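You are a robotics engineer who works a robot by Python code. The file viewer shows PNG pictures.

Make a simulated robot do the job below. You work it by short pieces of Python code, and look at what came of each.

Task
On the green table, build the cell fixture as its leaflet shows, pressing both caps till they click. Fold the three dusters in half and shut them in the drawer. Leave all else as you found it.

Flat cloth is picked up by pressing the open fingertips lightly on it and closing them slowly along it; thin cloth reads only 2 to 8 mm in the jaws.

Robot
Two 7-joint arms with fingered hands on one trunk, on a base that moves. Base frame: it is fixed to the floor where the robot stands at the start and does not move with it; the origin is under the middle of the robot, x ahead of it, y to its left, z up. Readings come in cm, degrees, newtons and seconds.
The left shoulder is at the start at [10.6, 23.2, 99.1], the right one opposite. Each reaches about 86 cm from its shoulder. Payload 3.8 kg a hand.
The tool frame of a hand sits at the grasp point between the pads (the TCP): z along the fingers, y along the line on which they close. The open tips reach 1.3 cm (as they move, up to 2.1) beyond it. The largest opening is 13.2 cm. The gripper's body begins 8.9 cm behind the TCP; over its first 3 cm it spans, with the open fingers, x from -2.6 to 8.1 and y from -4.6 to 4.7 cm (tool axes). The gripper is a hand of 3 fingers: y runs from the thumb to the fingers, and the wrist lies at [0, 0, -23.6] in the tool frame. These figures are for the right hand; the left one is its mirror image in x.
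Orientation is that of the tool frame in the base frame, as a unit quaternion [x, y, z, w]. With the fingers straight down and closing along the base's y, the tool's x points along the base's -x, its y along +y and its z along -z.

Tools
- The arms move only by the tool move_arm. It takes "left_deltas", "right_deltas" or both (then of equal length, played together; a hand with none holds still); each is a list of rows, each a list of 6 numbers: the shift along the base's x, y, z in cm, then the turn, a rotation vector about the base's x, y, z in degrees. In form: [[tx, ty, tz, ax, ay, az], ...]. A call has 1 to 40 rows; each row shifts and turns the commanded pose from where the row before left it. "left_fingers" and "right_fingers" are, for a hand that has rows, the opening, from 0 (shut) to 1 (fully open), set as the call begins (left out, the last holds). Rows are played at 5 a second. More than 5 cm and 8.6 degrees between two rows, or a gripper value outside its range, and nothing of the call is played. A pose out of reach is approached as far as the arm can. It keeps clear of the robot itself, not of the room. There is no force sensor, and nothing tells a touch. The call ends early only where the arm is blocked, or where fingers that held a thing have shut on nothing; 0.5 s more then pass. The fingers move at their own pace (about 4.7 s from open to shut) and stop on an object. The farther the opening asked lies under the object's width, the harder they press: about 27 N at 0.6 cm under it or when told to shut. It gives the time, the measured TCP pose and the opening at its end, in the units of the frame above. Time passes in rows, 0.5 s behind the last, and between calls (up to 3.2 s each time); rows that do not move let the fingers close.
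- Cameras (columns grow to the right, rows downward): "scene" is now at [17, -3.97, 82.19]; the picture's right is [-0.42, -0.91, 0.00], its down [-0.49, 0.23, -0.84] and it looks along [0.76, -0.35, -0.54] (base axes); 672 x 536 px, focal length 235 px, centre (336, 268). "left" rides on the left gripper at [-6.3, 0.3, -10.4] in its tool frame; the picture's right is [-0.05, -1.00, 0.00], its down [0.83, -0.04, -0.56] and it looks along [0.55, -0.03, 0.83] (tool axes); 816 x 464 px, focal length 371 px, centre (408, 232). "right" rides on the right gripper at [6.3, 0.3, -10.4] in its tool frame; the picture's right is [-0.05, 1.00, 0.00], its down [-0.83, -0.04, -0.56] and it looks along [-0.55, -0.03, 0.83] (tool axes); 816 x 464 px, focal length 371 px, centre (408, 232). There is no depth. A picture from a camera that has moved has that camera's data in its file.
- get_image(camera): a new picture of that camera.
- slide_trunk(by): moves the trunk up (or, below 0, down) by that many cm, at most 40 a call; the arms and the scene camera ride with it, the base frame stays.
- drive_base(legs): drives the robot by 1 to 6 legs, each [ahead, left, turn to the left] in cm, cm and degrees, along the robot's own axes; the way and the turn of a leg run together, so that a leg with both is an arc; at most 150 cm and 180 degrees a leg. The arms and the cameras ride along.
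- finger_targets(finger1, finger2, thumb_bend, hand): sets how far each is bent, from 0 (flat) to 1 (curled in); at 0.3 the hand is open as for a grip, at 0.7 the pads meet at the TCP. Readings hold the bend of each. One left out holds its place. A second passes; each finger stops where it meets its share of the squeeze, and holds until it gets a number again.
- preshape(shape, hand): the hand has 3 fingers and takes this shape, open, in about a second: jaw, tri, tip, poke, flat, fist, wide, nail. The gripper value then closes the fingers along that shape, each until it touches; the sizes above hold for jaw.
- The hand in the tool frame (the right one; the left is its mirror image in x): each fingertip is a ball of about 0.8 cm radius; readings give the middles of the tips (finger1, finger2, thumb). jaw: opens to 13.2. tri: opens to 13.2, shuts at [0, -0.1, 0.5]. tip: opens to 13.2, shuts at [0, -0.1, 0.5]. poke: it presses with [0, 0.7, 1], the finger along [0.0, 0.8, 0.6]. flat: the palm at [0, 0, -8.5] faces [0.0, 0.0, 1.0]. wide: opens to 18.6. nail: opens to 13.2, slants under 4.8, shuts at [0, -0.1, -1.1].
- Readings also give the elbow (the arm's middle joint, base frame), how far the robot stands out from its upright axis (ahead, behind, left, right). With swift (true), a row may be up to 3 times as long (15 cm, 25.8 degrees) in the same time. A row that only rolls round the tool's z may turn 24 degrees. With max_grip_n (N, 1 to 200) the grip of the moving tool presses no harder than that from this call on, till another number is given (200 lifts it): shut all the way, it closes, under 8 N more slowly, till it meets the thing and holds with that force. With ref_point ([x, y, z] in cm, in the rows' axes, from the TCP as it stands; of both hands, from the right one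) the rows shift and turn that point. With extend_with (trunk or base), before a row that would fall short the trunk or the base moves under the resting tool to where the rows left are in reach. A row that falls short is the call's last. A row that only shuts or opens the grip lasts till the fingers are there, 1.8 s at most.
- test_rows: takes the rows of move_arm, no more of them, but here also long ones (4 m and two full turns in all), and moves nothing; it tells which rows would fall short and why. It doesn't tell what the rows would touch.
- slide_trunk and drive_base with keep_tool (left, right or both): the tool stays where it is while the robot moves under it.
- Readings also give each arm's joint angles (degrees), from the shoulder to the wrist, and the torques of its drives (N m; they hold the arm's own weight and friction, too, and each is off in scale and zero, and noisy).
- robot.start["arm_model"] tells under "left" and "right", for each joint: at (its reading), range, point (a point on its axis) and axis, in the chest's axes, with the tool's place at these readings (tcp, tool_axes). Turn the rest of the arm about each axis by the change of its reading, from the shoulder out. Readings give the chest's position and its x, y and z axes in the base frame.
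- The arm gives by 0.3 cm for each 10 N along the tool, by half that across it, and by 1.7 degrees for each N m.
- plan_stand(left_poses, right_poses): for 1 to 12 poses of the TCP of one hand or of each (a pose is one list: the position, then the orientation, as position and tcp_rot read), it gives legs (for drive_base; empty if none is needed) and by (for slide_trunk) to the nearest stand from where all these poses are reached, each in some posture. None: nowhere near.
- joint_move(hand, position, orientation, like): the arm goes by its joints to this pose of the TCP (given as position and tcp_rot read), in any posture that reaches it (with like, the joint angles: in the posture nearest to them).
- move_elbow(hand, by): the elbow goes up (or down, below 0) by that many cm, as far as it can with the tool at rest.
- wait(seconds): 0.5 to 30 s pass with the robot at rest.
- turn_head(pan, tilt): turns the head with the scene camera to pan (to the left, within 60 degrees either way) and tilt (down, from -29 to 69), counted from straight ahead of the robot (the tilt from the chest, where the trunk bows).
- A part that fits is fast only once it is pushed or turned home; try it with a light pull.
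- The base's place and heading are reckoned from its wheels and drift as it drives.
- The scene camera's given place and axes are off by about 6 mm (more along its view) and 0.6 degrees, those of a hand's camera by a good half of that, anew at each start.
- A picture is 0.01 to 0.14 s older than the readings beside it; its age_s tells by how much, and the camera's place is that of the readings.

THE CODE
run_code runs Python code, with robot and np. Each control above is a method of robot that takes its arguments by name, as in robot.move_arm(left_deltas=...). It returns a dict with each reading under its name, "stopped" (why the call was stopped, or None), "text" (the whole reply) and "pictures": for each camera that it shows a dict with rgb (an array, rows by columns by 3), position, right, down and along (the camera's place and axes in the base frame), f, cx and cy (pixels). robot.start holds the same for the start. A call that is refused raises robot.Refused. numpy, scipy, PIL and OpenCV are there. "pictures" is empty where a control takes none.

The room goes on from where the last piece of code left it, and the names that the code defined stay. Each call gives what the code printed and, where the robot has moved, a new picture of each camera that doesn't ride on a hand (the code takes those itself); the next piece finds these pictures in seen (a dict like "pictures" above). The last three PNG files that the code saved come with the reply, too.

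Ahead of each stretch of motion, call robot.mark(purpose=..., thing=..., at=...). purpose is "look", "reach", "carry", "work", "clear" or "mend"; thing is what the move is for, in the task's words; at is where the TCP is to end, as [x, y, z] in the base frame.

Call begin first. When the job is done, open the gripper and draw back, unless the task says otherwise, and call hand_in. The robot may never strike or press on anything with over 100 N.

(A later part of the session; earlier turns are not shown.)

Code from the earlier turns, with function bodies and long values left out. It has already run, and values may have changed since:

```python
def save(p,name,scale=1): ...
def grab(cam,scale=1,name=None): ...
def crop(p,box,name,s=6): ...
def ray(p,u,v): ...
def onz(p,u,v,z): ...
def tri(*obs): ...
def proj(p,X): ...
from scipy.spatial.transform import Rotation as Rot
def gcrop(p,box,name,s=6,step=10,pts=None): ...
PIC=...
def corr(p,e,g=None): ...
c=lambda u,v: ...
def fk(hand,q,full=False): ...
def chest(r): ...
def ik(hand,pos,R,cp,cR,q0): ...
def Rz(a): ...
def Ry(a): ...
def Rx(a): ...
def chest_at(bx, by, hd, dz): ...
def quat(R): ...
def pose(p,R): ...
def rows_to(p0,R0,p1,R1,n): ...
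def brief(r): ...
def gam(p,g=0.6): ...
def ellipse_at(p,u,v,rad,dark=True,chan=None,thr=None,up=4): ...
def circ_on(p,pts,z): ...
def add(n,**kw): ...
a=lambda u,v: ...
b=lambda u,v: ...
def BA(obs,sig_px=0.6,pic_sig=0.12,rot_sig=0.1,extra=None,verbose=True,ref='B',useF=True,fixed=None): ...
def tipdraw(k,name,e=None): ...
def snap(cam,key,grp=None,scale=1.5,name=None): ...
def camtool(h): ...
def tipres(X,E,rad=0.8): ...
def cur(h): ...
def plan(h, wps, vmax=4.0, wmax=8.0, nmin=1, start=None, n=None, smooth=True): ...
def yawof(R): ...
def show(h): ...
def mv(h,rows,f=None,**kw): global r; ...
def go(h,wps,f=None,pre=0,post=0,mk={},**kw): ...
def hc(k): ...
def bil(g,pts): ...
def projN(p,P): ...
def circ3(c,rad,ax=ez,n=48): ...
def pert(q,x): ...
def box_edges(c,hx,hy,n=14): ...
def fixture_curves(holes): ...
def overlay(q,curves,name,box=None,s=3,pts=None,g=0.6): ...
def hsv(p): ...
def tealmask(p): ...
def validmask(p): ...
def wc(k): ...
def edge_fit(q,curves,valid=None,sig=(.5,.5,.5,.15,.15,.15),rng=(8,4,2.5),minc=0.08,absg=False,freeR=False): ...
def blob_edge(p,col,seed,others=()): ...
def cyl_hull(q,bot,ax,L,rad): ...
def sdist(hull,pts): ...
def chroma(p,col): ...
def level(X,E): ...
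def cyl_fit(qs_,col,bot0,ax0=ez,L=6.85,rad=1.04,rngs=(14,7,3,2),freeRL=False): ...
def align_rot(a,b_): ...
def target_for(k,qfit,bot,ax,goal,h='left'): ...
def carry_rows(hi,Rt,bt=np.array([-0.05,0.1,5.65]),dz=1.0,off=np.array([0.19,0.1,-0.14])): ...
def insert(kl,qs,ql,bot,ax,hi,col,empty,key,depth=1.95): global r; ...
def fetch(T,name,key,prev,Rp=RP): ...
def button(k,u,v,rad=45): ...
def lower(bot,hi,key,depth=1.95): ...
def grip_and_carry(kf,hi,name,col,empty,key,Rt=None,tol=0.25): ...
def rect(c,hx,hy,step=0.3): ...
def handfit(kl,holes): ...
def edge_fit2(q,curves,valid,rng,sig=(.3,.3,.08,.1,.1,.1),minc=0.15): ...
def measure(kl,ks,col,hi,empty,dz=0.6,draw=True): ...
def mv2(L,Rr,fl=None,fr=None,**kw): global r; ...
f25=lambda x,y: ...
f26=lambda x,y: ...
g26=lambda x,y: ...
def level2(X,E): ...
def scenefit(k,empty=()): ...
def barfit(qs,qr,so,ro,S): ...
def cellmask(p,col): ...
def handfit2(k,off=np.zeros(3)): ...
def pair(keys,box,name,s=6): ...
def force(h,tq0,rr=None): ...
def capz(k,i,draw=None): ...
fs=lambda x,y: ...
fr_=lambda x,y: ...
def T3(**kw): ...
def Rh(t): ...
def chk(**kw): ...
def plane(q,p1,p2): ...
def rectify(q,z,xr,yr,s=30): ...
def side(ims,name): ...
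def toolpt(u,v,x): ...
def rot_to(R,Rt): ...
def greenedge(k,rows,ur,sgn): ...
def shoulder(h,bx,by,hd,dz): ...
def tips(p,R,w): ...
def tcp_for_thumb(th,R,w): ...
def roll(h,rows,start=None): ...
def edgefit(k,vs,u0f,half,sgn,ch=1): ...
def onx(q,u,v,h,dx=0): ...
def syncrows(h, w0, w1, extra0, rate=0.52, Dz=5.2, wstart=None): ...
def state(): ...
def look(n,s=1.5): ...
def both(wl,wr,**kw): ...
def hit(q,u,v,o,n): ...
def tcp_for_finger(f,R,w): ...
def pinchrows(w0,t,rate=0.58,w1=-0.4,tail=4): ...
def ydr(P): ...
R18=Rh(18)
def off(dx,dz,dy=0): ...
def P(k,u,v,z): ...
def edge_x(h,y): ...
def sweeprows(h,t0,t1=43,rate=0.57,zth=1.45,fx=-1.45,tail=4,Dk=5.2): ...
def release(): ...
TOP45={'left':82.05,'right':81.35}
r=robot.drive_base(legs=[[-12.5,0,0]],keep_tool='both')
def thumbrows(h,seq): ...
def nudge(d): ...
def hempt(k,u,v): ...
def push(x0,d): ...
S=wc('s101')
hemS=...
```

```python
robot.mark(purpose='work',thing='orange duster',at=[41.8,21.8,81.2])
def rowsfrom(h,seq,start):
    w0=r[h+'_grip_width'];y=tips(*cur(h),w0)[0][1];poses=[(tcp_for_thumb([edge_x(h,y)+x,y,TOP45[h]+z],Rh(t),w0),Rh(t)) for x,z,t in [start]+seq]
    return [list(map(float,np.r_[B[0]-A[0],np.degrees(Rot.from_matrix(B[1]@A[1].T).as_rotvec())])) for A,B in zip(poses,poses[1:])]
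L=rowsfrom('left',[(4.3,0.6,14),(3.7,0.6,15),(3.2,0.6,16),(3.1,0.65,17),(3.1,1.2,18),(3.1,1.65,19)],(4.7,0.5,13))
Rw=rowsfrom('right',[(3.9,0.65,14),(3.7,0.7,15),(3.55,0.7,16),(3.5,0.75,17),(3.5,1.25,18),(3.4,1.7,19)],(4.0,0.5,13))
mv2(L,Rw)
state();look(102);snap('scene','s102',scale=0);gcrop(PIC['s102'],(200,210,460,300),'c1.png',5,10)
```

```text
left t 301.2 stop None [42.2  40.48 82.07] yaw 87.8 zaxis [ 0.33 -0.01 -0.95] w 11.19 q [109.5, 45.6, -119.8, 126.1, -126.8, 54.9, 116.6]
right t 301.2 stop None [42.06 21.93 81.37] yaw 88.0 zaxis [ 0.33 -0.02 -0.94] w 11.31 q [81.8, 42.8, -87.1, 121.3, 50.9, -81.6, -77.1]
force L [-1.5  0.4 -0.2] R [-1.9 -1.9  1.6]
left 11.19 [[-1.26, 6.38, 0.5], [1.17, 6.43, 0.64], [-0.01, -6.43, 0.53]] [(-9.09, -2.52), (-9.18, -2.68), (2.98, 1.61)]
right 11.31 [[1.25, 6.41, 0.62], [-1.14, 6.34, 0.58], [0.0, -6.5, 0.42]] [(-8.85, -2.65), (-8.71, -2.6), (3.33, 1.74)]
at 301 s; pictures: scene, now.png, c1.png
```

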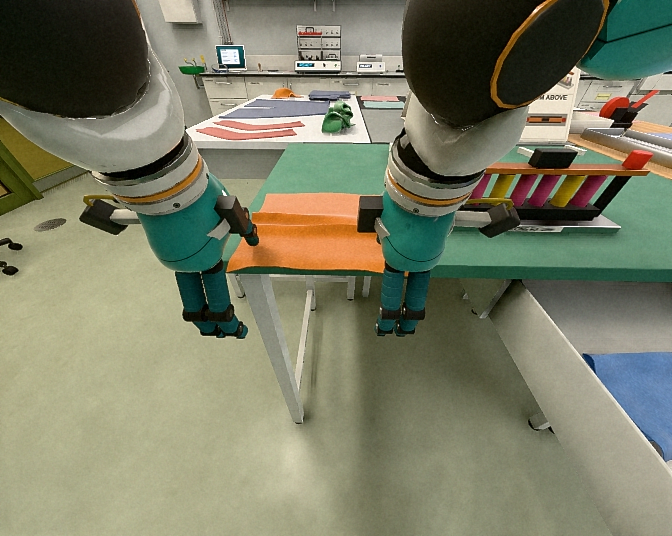

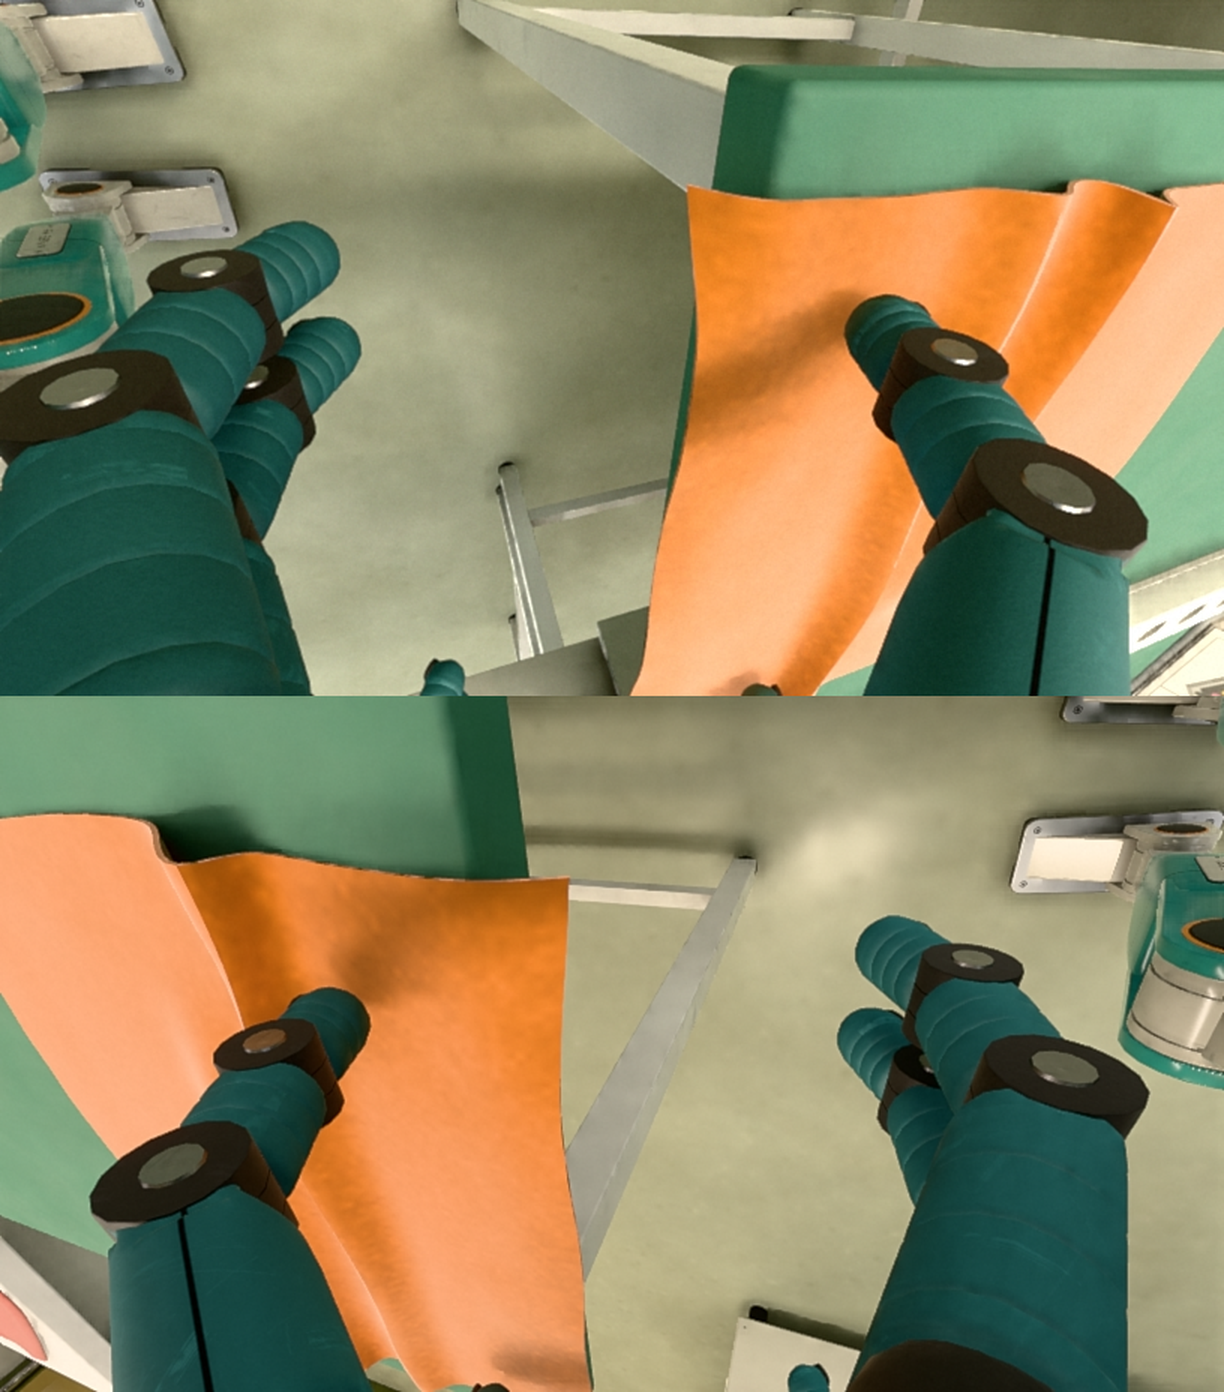

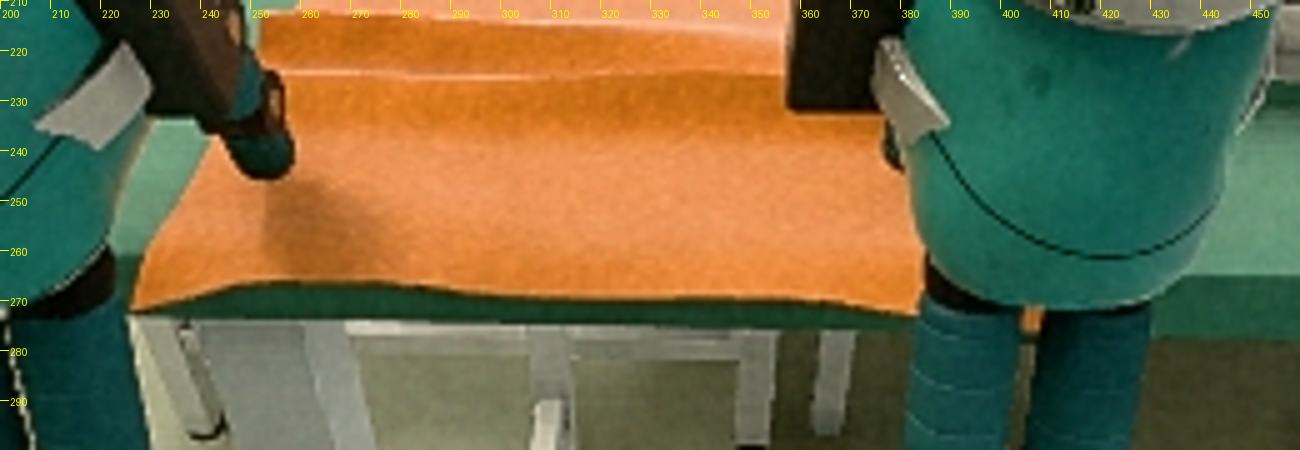

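```python
S=wc('s102')
hemS=np.array([(226,272.5),(238,269),(250,266.3),(270,266),(290,267.5),(310,269),(330,269),(350,269),(365,270),(383,273.3),(407,277)])
for u,v in [(687,186),(695,290),(694,370),(683,450)]: print('L',hempt('l102',*a(u,v)),P('l102',u,v,82.1),P('l102',u,v,81.6))
for u,v in [(569,878),(562,990),(560,1080),(568,1180)]: print('R',hempt('r102',*a(u,v-696)),P('r102',u,v,81.3),P('r102',u,v,80.8))
print('L corner',tri((wc('l102'),*a(687,186)),(S,226,272.5)))
print('edges',P('l102',790,90,82.05),P('l102',768,190,82.05),P('r102',450,710,81.35),P('r102',466,870,81.35))
```

```text
L [44.32 43.34 81.1 ] [43.68 43.64 82.1 ] [43.93 43.46 81.6 ]
L [44.42 41.23 81.73] [44.07 41.35 82.1 ] [44.35 41.06 81.6 ]
L [44.44 39.26 82.04] [44.27 39.19 82.1 ] [44.55 38.77 81.6 ]
L [44.4  36.66 82.  ] [44.21 36.6  82.1 ] [44.49 36.04 81.6 ]
R [42.58 18.82 81.55] [42.67 18.68 81.3 ] [42.9  18.84 80.8 ]
R [43.1  21.38 81.54] [43.18 21.24 81.3 ] [43.43 21.52 80.8 ]
R [43.33 23.7  81.89] [43.61 23.86 81.3 ] [43.88 24.27 80.8 ]
R [43.32 26.69 82.38] [43.88 27.56 81.3 ] [44.17 28.16 80.8 ]
L corner (array([44.26, 43.38, 81.17]), array([0.03, 0.03]))
edges [45.63 45.21 82.05] [45.52 43.36 82.05] [44.56 15.69 81.35] [44.97 18.54 81.35]
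at 301 s; pictures: none, as the robot has not moved
```

```python
robot.mark(purpose='work',thing='orange duster',at=[41.0,21.8,80.6])
L=thumbrows('left',[(3.3,1.0,20),(3.3,0.5,21),(2.9,0.5,22),(2.3,0.5,23),(1.8,0.5,24),(1.55,0.5,25),(1.55,0.6,25),(1.6,1.2,26),(1.8,1.7,27)])
Rw=thumbrows('right',[(3.3,1.1,20),(3.3,0.6,21),(3.05,0.6,22),(2.7,0.6,23),(2.4,0.6,24),(2.2,0.6,25),(2.2,0.7,25),(2.2,1.3,26),(2.2,1.75,27)])
mv2(L,Rw)
state();look(103);snap('scene','s103',scale=0);gcrop(PIC['s103'],(200,210,460,300),'c1.png',5,10)
```

```text
left t 304.1 stop None [41.28 40.45 81.13] yaw 88.1 zaxis [ 0.45 -0.02 -0.89] w 11.08 q [104.6, 43.7, -119.7, 130.9, -141.6, 65.1, 127.9]
right t 304.1 stop None [41.19 21.96 80.62] yaw 87.8 zaxis [ 0.46 -0.01 -0.89] w 11.23 q [79.5, 41.2, -90.8, 126.1, 37.8, -86.0, -69.6]
force L [-3.   0.3  0.6] R [-3.1 -1.9  1.2]
left 11.08 [[-1.26, 6.38, 0.5], [1.17, 6.43, 0.64], [0.02, -6.49, 0.42]] [(-9.61, -4.25), (-9.68, -4.39), (1.79, 1.63)]
right 11.23 [[1.25, 6.41, 0.62], [-1.14, 6.34, 0.58], [0.0, -6.5, 0.42]] [(-9.28, -4.22), (-9.15, -4.14), (2.15, 1.87)]
at 304 s; pictures: scene, now.png, c1.png
```

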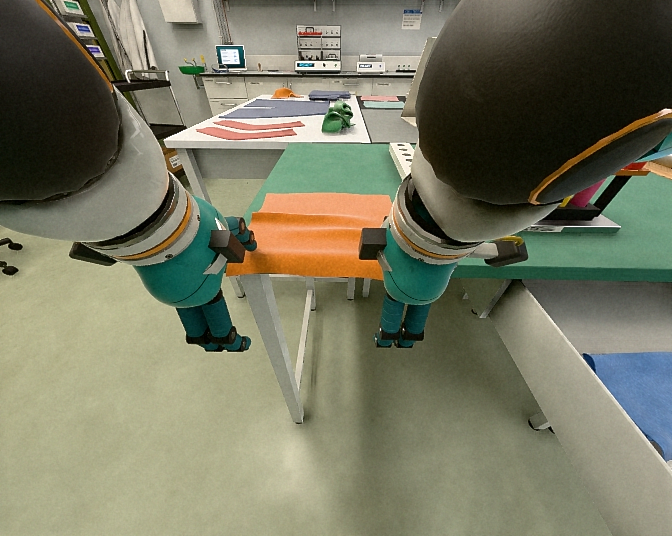

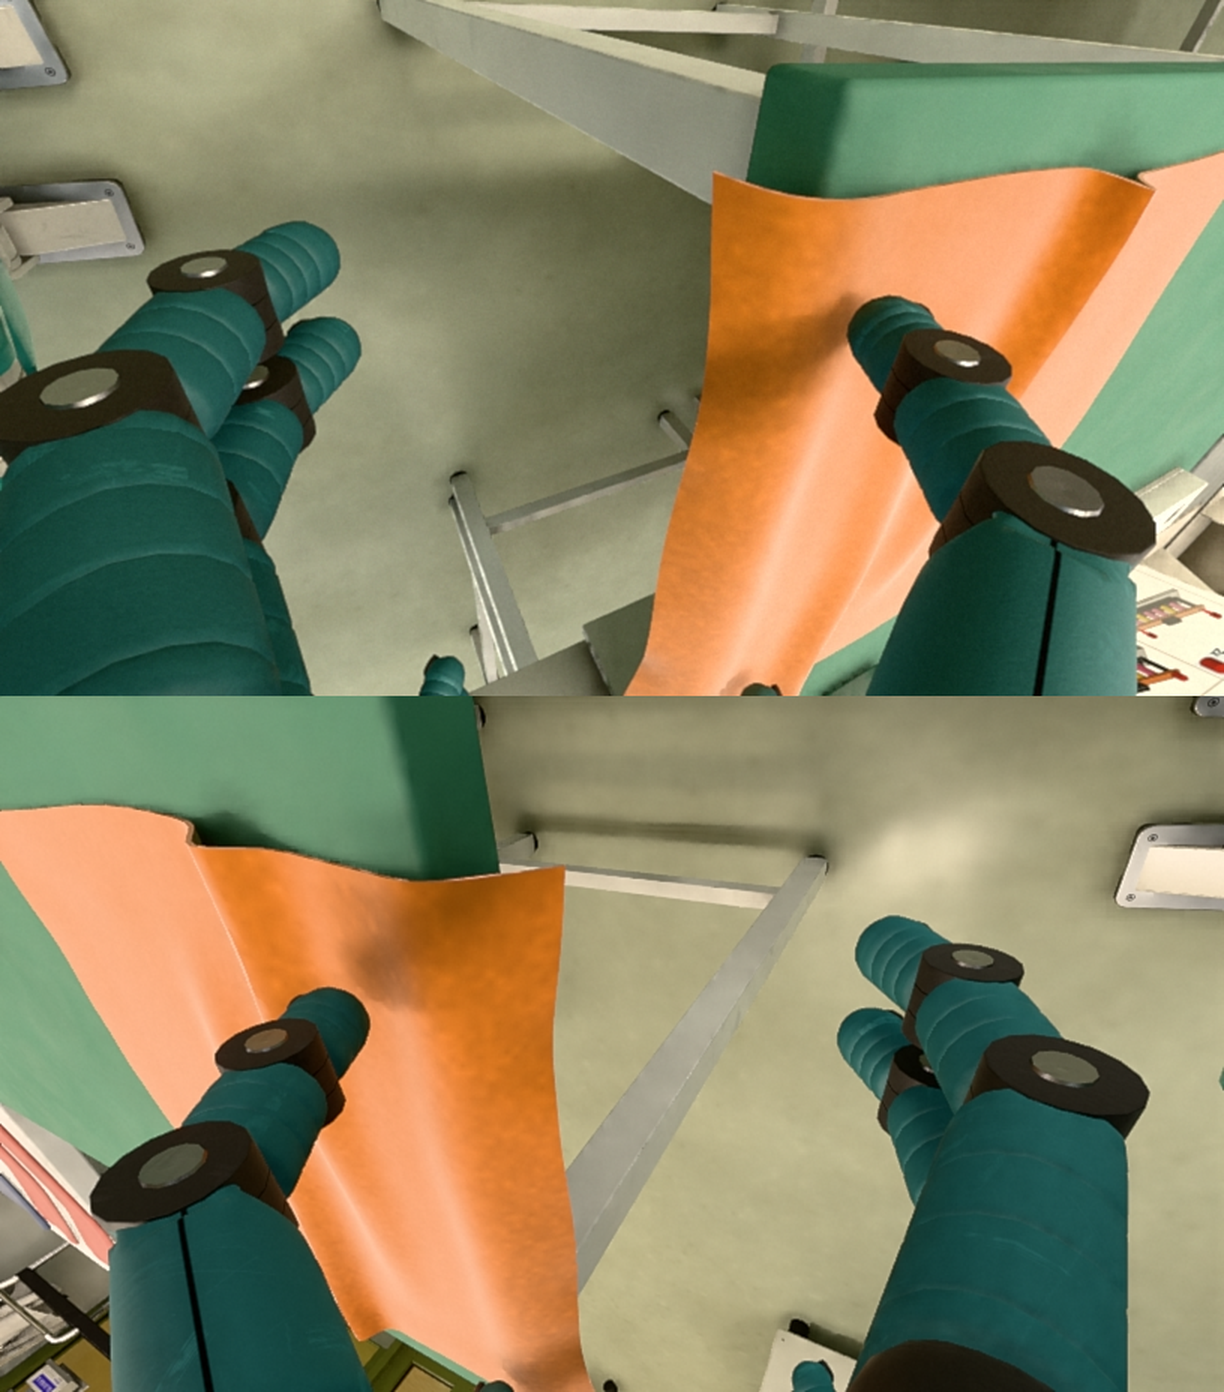

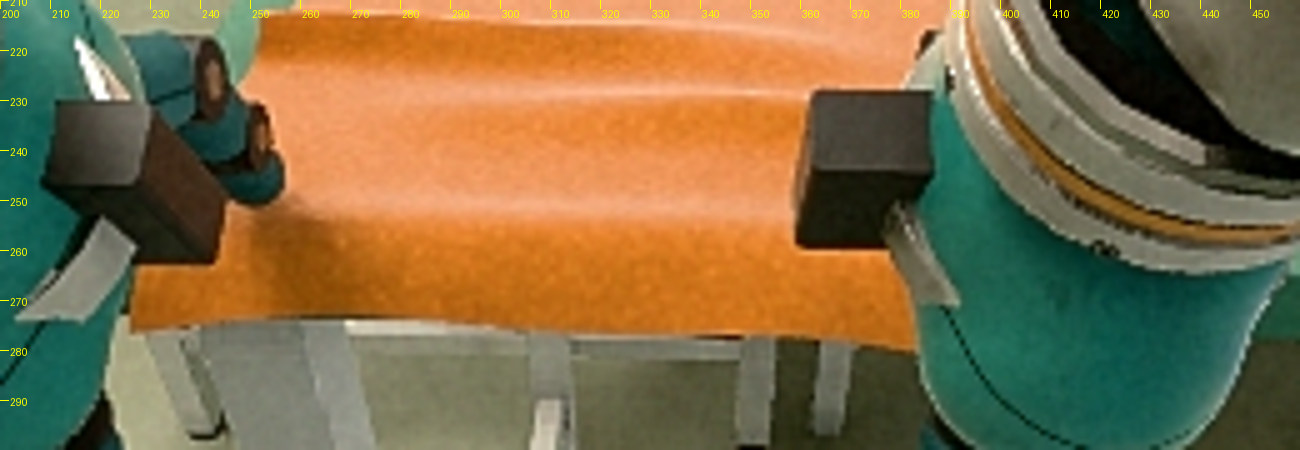

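```python
S=wc('s103')
hemS=np.array([(225.5,276.2),(238,275),(250,273.6),(270,273.3),(290,274.3),(310,276),(330,276.5),(350,276.7),(365,277.5),(383,280.3),(407,285)])
for u,v in [(713,171),(711,270),(706,360),(690,450)]: print('L',hempt('l103',*a(u,v)),P('l103',u,v,81.0),P('l103',u,v,80.5))
for u,v in [(565,866),(556,980),(554,1070),(562,1150)]: print('R',hempt('r103',*a(u,v-696)),P('r103',u,v,80.3),P('r103',u,v,79.8))
print('L corner',tri((wc('l103'),*a(713,171)),(S,225.5,276.2)))
print('R corner',tri((hc('r103'),*a(565,866-696)),(hc('l103'),*a(626,695))))
print('edges',P('l103',847,90,82.05),P('l103',812,190,82.05),P('r103',392,710,81.35),P('r103',424,870,81.35))
```

```text
L [43.83 43.67 80.81] [43.57 43.68 81.  ] [43.95 43.49 80.5 ]
L [44.1  41.42 80.81] [43.84 41.44 81.  ] [44.23 41.13 80.5 ]
L [44.35 38.83 80.76] [44.05 38.9  81.  ] [44.45 38.45 80.5 ]
L [44.37 35.48 80.57] [43.93 35.83 81.  ] [44.32 35.21 80.5 ]
R [41.79 18.62 80.84] [42.06 18.58 80.3 ] [42.38 18.74 79.8 ]
R [42.52 21.31 80.7 ] [42.71 21.26 80.3 ] [43.07 21.57 79.8 ]
R [42.69 23.63 81.13] [43.22 24.01 80.3 ] [43.61 24.46 79.8 ]
R [42.4  25.69 81.76] [43.44 27.01 80.3 ] [43.83 27.61 79.8 ]
L corner (array([44.03, 43.57, 80.58]), array([0.03, 0.03]))
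R corner (array([43.01, 18.93, 79.37]), array([0.3, 0.3]))
edges [45.59 45.21 82.05] [45.27 43.39 82.05] [44.62 15.63 81.35] [44.88 18.5  81.35]
at 304 s; pictures: none, as the robot has not moved
```

```python
robot.mark(purpose='reach',thing='orange duster',at=[45.6,21.8,81.0])
def underrows(h,t0,t1,w1,fx,fz,rate=0.55):
    p,R=cur(h);w0=r[h+'_grip_width'];D0=w0+1.66;D1=w1+1.66
    th0=tips(p,R,w0)[0];x0=th0[0]-edge_x(h,th0[1]);z0=th0[2]-TOP45[h]
    n=int(np.ceil((D0-D1)/rate))+2;Ds=np.maximum(D0-rate*np.arange(1,n+1),D1)
    x1=fx+D1*np.cos(np.radians(t1))+0.05*np.sin(np.radians(t1));z1=fz+D1*np.sin(np.radians(t1));poses=[(p,R)];info=[]
    for i,Dd in enumerate(Ds):
        s=(i+1)/n;ss=s*s*(3-2*s);t=t0+(t1-t0)*ss
        th=np.array([edge_x(h,th0[1])+x0+(x1-x0)*ss,th0[1],TOP45[h]+z0+(z1-z0)*ss+0.5*np.sin(np.pi*s)]);Rt=Rh(t);q=tcp_for_thumb(th,Rt,Dd-1.66)
        poses.append((q,Rt));f=tips(q,Rt,Dd-1.66)[1];info.append((round(float(f[0]-edge_x(h,f[1])),1),round(float(f[2]-TOP45[h]),1)))
    print(h,info,'thumb',round(x1,2),round(z1,2))
    return [list(map(float,np.r_[B[0]-A[0],np.degrees(Rot.from_matrix(B[1]@A[1].T).as_rotvec())])) for A,B in zip(poses,poses[1:])]
mv2(underrows('left',27,46,5.28,-1.3,-3.15),underrows('right',27,46,5.28,-1.35,-3.15),0.4,0.4)
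state();look(104)
```

```text
left [(-9.1, -3.9), (-8.4, -3.7), (-7.7, -3.6), (-6.9, -3.5), (-6.0, -3.4), (-5.1, -3.3), (-4.3, -3.2), (-3.4, -3.1), (-2.6, -3.0), (-1.9, -2.9), (-1.5, -2.9), (-1.3, -3.0), (-1.2, -3.2)] thumb 3.56 1.84
right [(-8.8, -3.7), (-8.1, -3.5), (-7.4, -3.4), (-6.7, -3.3), (-5.9, -3.3), (-5.1, -3.3), (-4.2, -3.2), (-3.4, -3.2), (-2.7, -3.1), (-2.0, -2.9), (-1.5, -2.8), (-1.3, -3.0), (-1.3, -3.2)] thumb 3.51 1.84
left t 307.5 stop None [46.28 40.4  81.7 ] yaw 87.9 zaxis [ 0.72 -0.03 -0.69] w 5.23 q [99.6, 39.7, -122.8, 128.4, -162.9, 79.8, 136.4]
right t 307.5 stop None [45.79 21.8  80.86] yaw 88.2 zaxis [ 0.72 -0.03 -0.7 ] w 5.3 q [78.3, 37.9, -97.8, 123.3, 15.7, -91.8, -64.2]
force L [-4.8  1.4  2.9] R [-5.1 -2.5  2.3]
left 5.23 [[-1.21, 3.43, 0.59], [1.16, 3.35, 0.49], [-0.06, -3.49, 0.38]] [(-1.09, -3.23), (-1.2, -3.1), (3.5, 1.9)]
right 5.3 [[1.24, 3.4, 0.49], [-1.09, 3.39, 0.54], [0.0, -3.49, 0.46]] [(-1.28, -3.26), (-1.15, -3.3), (3.55, 1.69)]
at 308 s; pictures: scene, now.png
```

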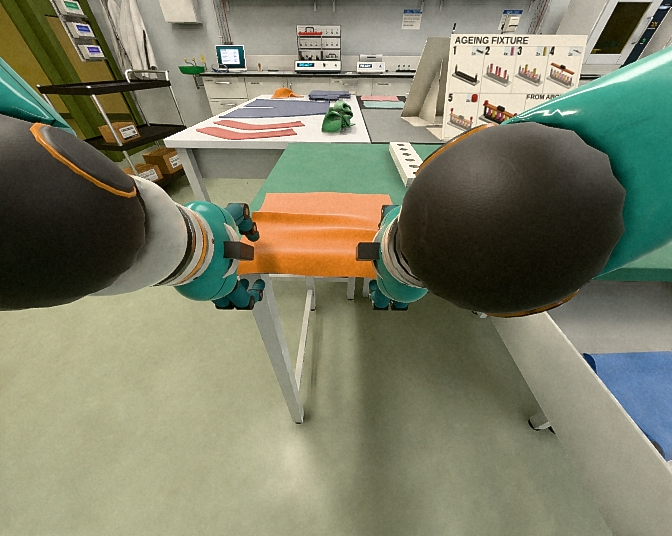

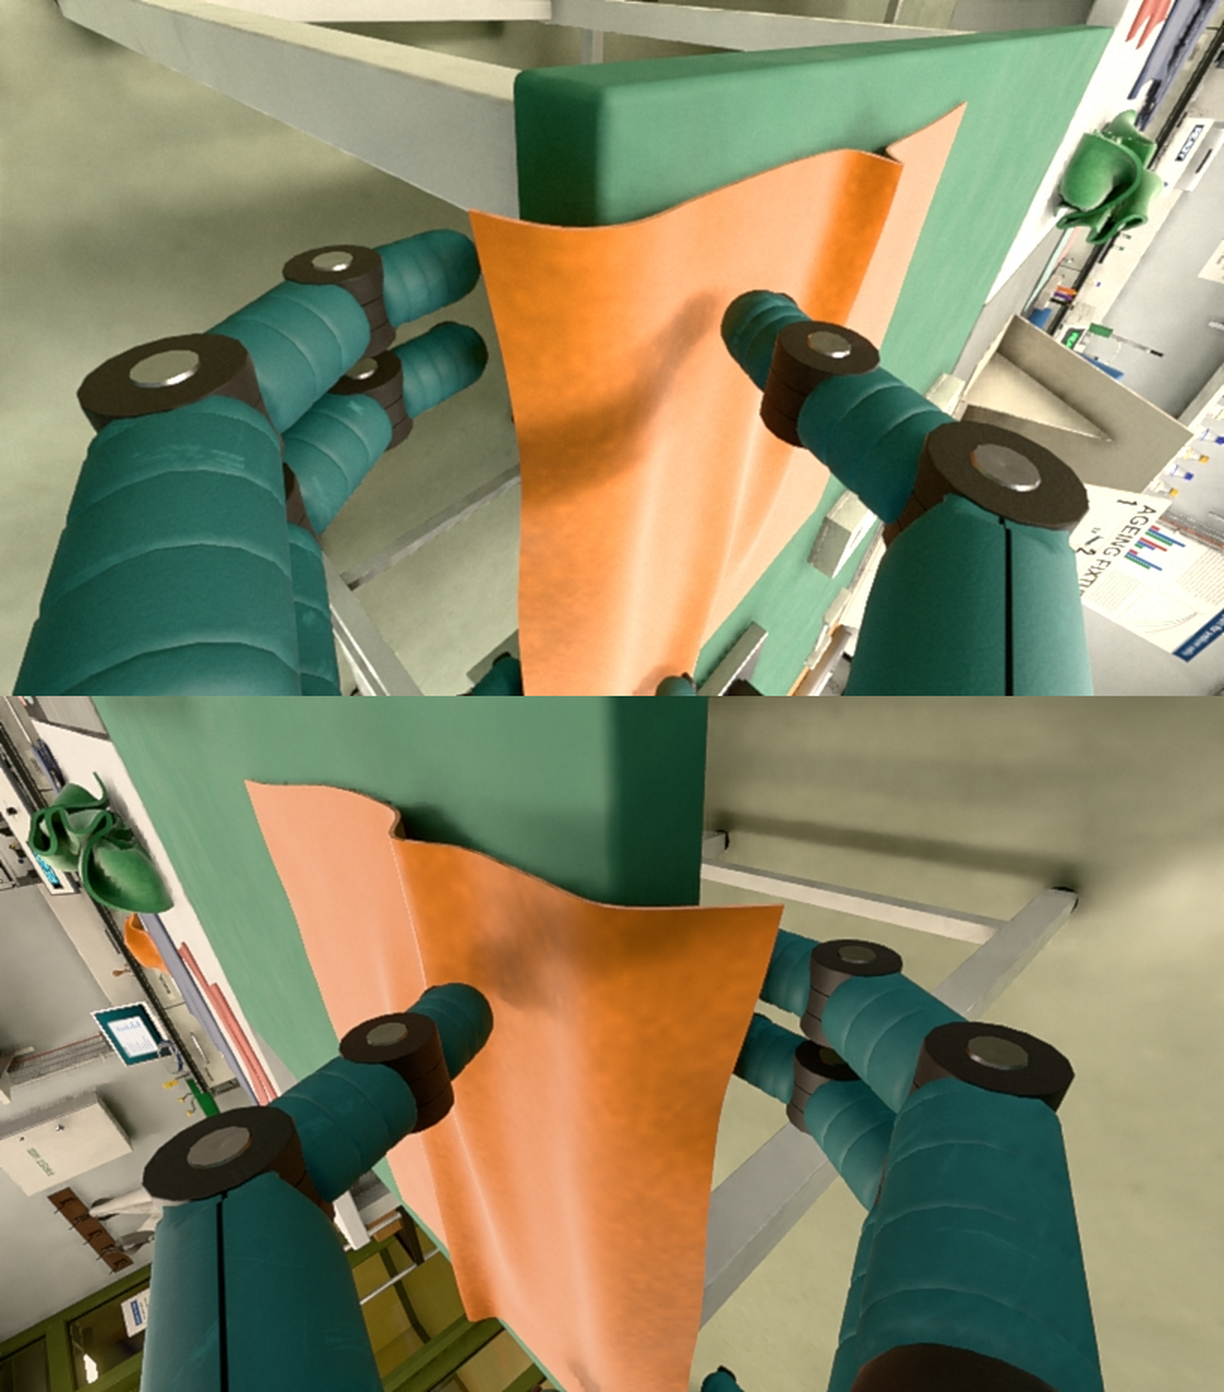

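```python
print('L corner',tri((hc('l104'),*a(469,209)),(hc('l103'),*a(713,171)),(hc('l102'),*a(713,171))) if False else tri((hc('l104'),*a(469,209)),(hc('l103'),*a(713,171))))
print('R corner',tri((hc('r104'),*a(784,905-696)),(hc('r103'),*a(565,866-696))))
snap('scene','s104',scale=0);S=wc('s103')
for u,v in [(469,209),(490,310),(510,390),(521,480)]: print('L',hempt('l104',*a(u,v)),P('l104',u,v,80.7))
for u,v in [(784,905),(757,1000),(730,1080),(715,1150)]: print('R',hempt('r104',*a(u,v-696)),P('r104',u,v,79.7))
print('edges top',P('l104',603,110,82.05),P('l104',600,215,82.05),P('r104',615,710,81.5),P('r104',612,880,81.5))
print('edges bot',P('l104',515,110,79.55),P('l104',520,215,79.55),P('r104',707,710,79.0),P('r104',700,890,79.0))
print(edge_x('left',43.5),edge_x('right',18))
```

```text
L corner (array([43.96, 43.49, 80.49]), array([0., 0.]))
R corner (array([42.37, 18.73, 79.81]), array([0., 0.]))
L [44.01 43.62 80.64] [43.84 43.57 80.7 ]
L [44.06 41.73 80.8 ] [44.   41.55 80.7 ]
L [44.3 39.7 80.8] [44.24 39.46 80.7 ]
L [44.48 36.65 80.57] [44.26 36.62 80.7 ]
R [41.94 18.63 80.67] [42.43 18.77 79.7 ]
R [42.3  20.43 80.65] [42.81 20.73 79.7 ]
R [42.64 22.23 80.84] [43.32 22.89 79.7 ]
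R [42.7  23.89 81.17] [43.65 25.18 79.7 ]
edges top [45.62 45.09 82.05] [45.57 43.39 82.05] [44.42 15.73 81.5 ] [44.74 18.25 81.5 ]
edges bot [45.79 44.66 79.55] [45.71 42.63 79.55] [44.66 15.9  79.  ] [44.76 19.09 79.  ]
45.5817 44.8666
at 308 s; pictures: none, as the robot has not moved
```

```python
L=pinchrows(5.23,46,rate=0.56);Rw=pinchrows(5.3,46,rate=0.56)
L[0][0]+=0.28;Rw[0][0]-=0.05
for i in (5,6,7): L[i][2]-=0.12;L[i][0]-=0.05
mv2(L,Rw,0,0,max_grip_n=10)
state();look(105)
```

```text
left t 310.8 stop None [44.57 40.39 83.41] yaw 87.7 zaxis [ 0.72 -0.03 -0.69] w 0.0 q [101.2, 40.3, -122.3, 133.2, -161.7, 83.3, 137.3]
right t 310.8 stop None [43.8  21.89 82.94] yaw 88.2 zaxis [ 0.72 -0.03 -0.7 ] w 0.0 q [79.2, 38.0, -96.7, 128.7, 17.1, -96.9, -63.3]
force L [-5.8  3.   2.3] R [-4.1 -2.4  0.5]
left 0.0 [[-1.22, 0.59, 0.58], [1.27, 0.49, 0.61], [-0.06, -0.45, 0.6]] [(-0.84, 0.53), (-0.85, 0.59), (-0.15, 1.27)]
right 0.0 [[1.25, 0.29, 0.63], [-1.2, 0.29, 0.61], [0.04, -0.94, 0.41]] [(-1.0, 0.95), (-0.93, 0.95), (-0.26, 1.98)]
at 311 s; pictures: scene, now.png
```

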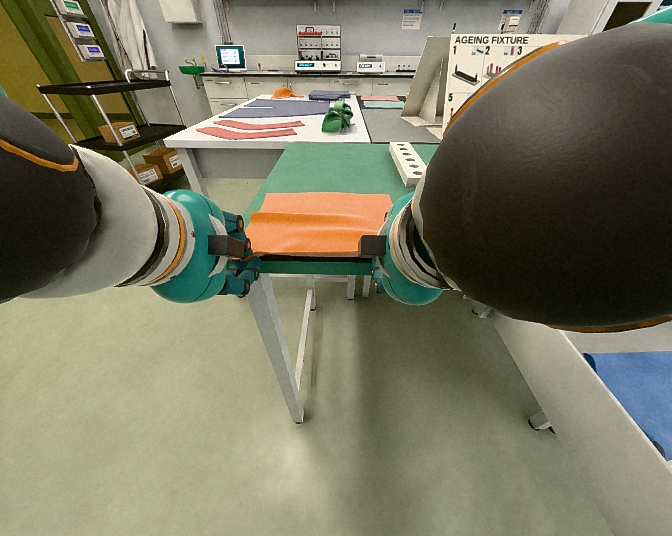

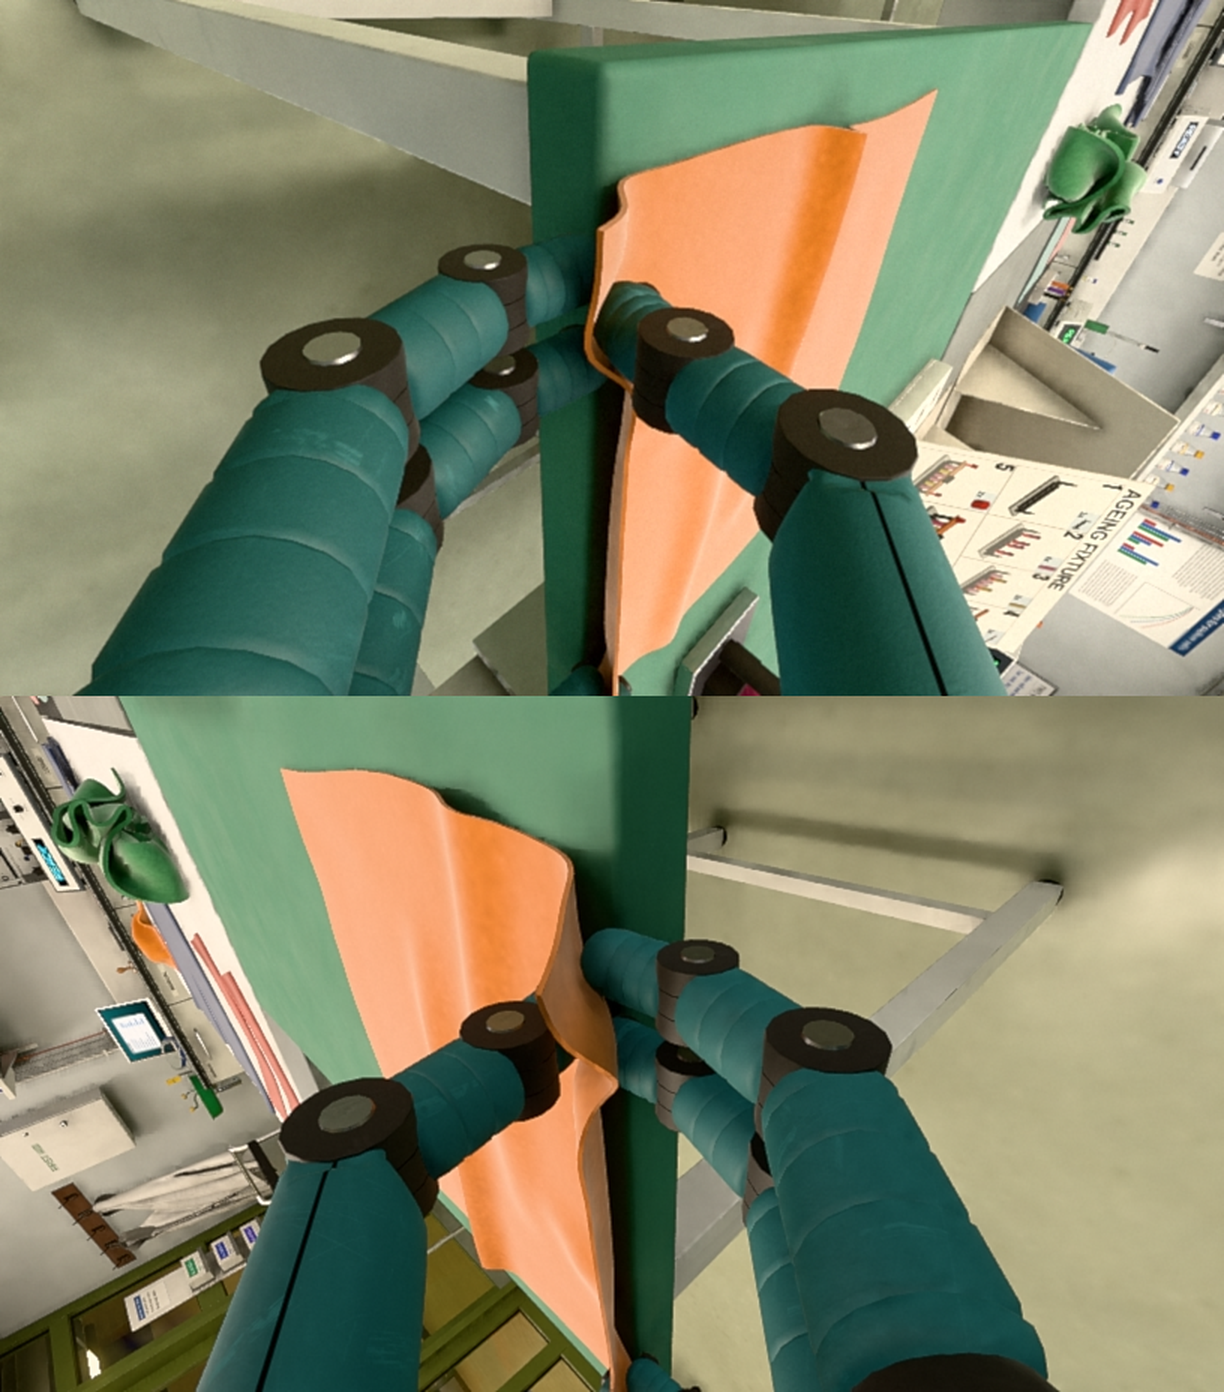

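```python
robot.mark(purpose='carry',thing='orange duster',at=[42.0,21.9,104.5])
dl=np.array([0.7,18.45,0.9])
W=[([43.9,21.9,88],Rh(39)),([43.6,21.9,96],Rh(27)),([42.0,21.9,104.5],R18)]
L,Rw=both([(np.array(p)+dl-[0,0,0.3*(i==0)],R) for i,(p,R) in enumerate(W)],[(np.array(p),R) for p,R in W],vmax=2.0)
print(len(L));mv2(L,Rw)
state();look(106)
```

```text
13
left t 314.0 stop None [ 42.66  40.36 105.4 ] yaw 88.0 zaxis [ 0.31 -0.01 -0.95] w 0.0 q [136.1, 63.3, -106.0, 128.3, -81.4, 64.7, 86.7]
right t 314.0 stop None [ 42.03  21.95 104.51] yaw 88.1 zaxis [ 0.31 -0.01 -0.95] w 0.0 q [100.5, 50.8, -63.0, 125.1, 85.6, -97.6, -83.6]
force L [ 8.  -3.7 -6.9] R [ 4.7  0.1 -2.2]
left 0.0 [[-1.22, 0.59, 0.58], [1.27, 0.49, 0.61], [-0.06, -0.45, 0.6]] [(-3.15, 22.62), (-3.13, 22.62), (-2.19, 22.92)]
right 0.0 [[1.25, 0.29, 0.63], [-1.2, 0.15, 0.64], [0.04, -0.94, 0.41]] [(-3.1, 22.47), (-2.89, 22.5), (-1.96, 23.06)]
at 314 s; pictures: scene, now.png
```

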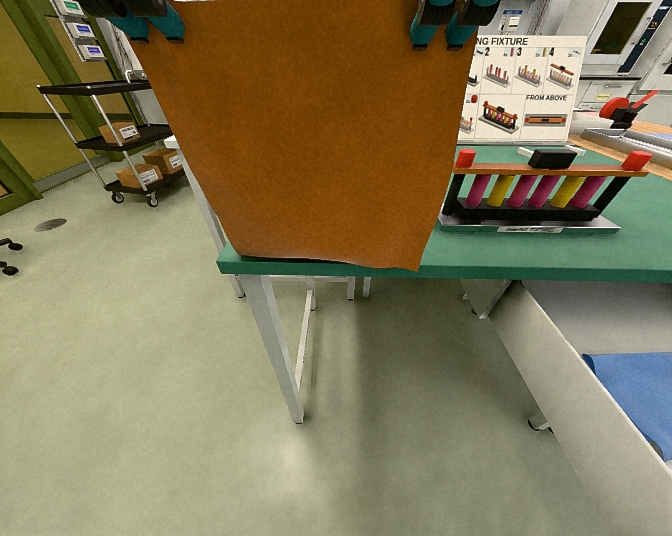

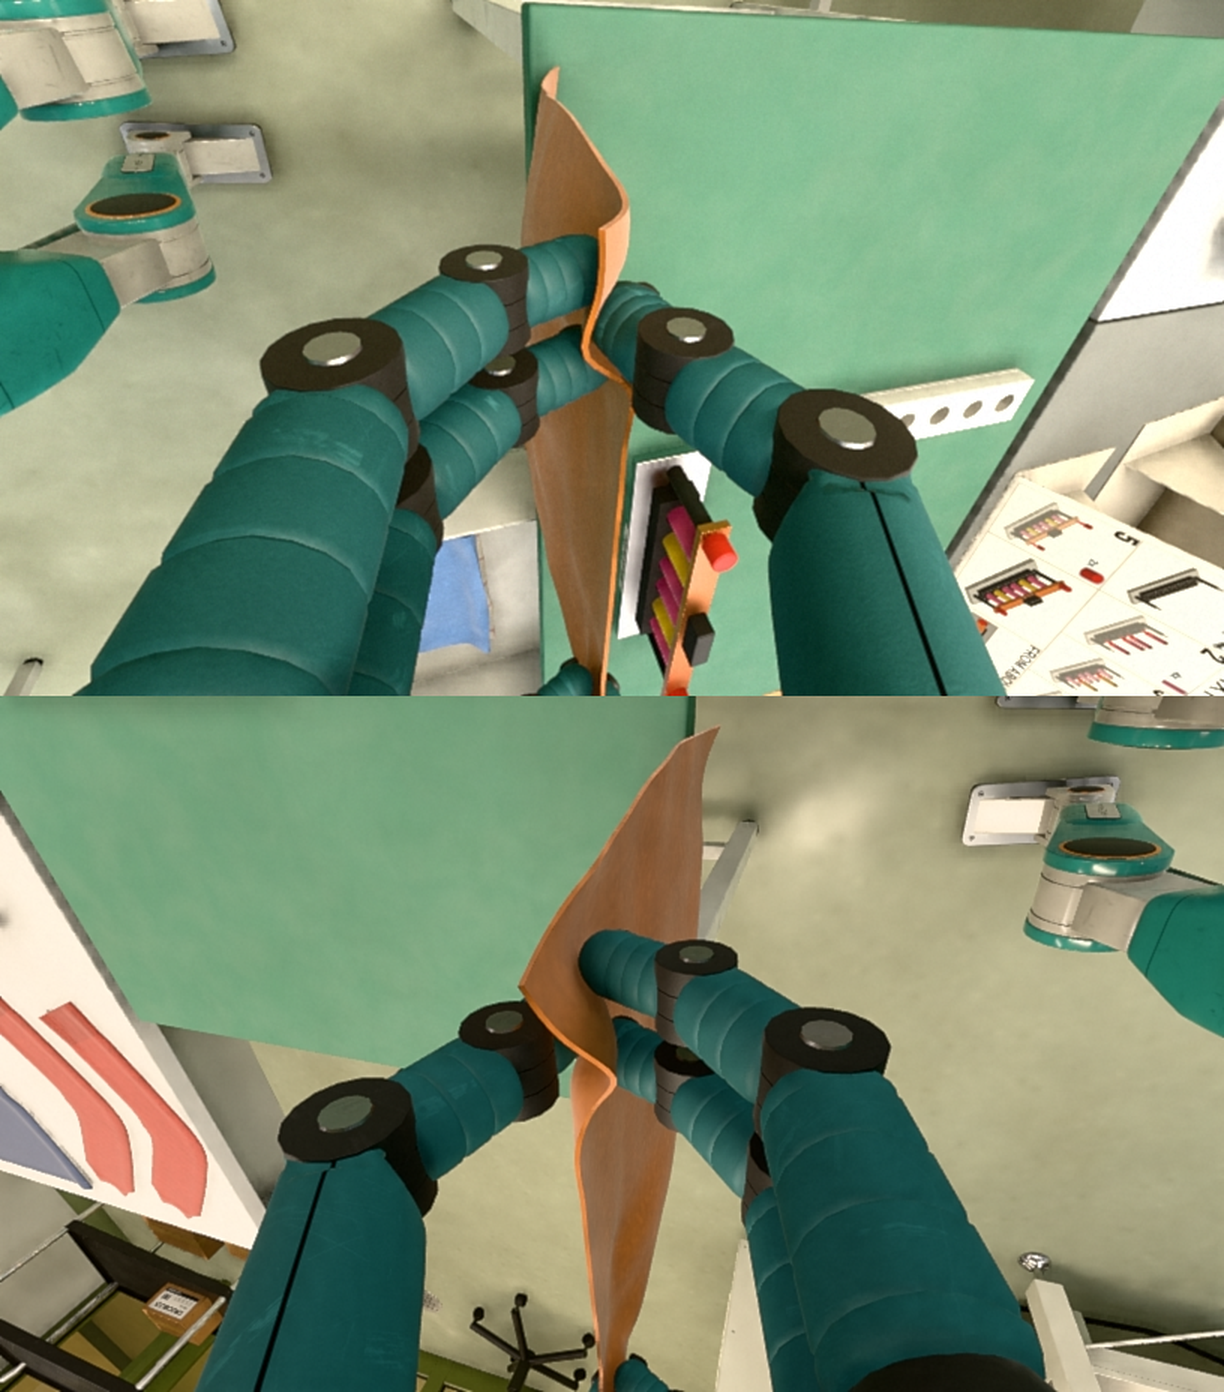

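```python
robot.mark(purpose='carry',thing='orange duster',at=[30.3,-30.5,104.5])
r=robot.drive_base(legs=[[-10.7,-52.6,0]]);show('left');show('right');print(r['robot x, y, heading'],r['stopped'])
```

```text
left t 319.4 stop None [ 31.48 -13.5  105.42] yaw 88.6 zaxis [ 0.31 -0.01 -0.95] w 0.0 q [136.1, 63.3, -106.0, 128.3, -81.5, 64.7, 86.7]
right t 319.4 stop None [ 31.03 -31.96 104.49] yaw 88.6 zaxis [ 0.31 -0.01 -0.95] w 0.0 q [100.5, 50.8, -63.0, 125.1, 85.6, -97.5, -83.6]
[-8.53, -24.71, -0.2] None
at 319 s; pictures: scene
```

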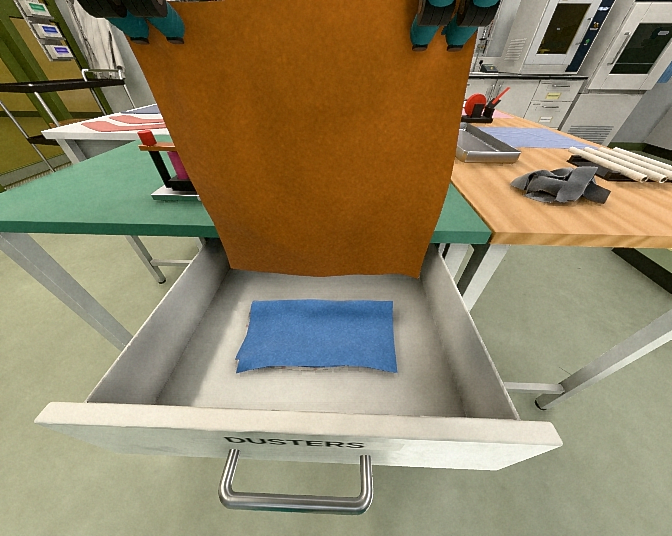

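```python
look(107);snap('scene','s107',scale=2)
```

```text
at 319 s; pictures: now.png, scene.png
```

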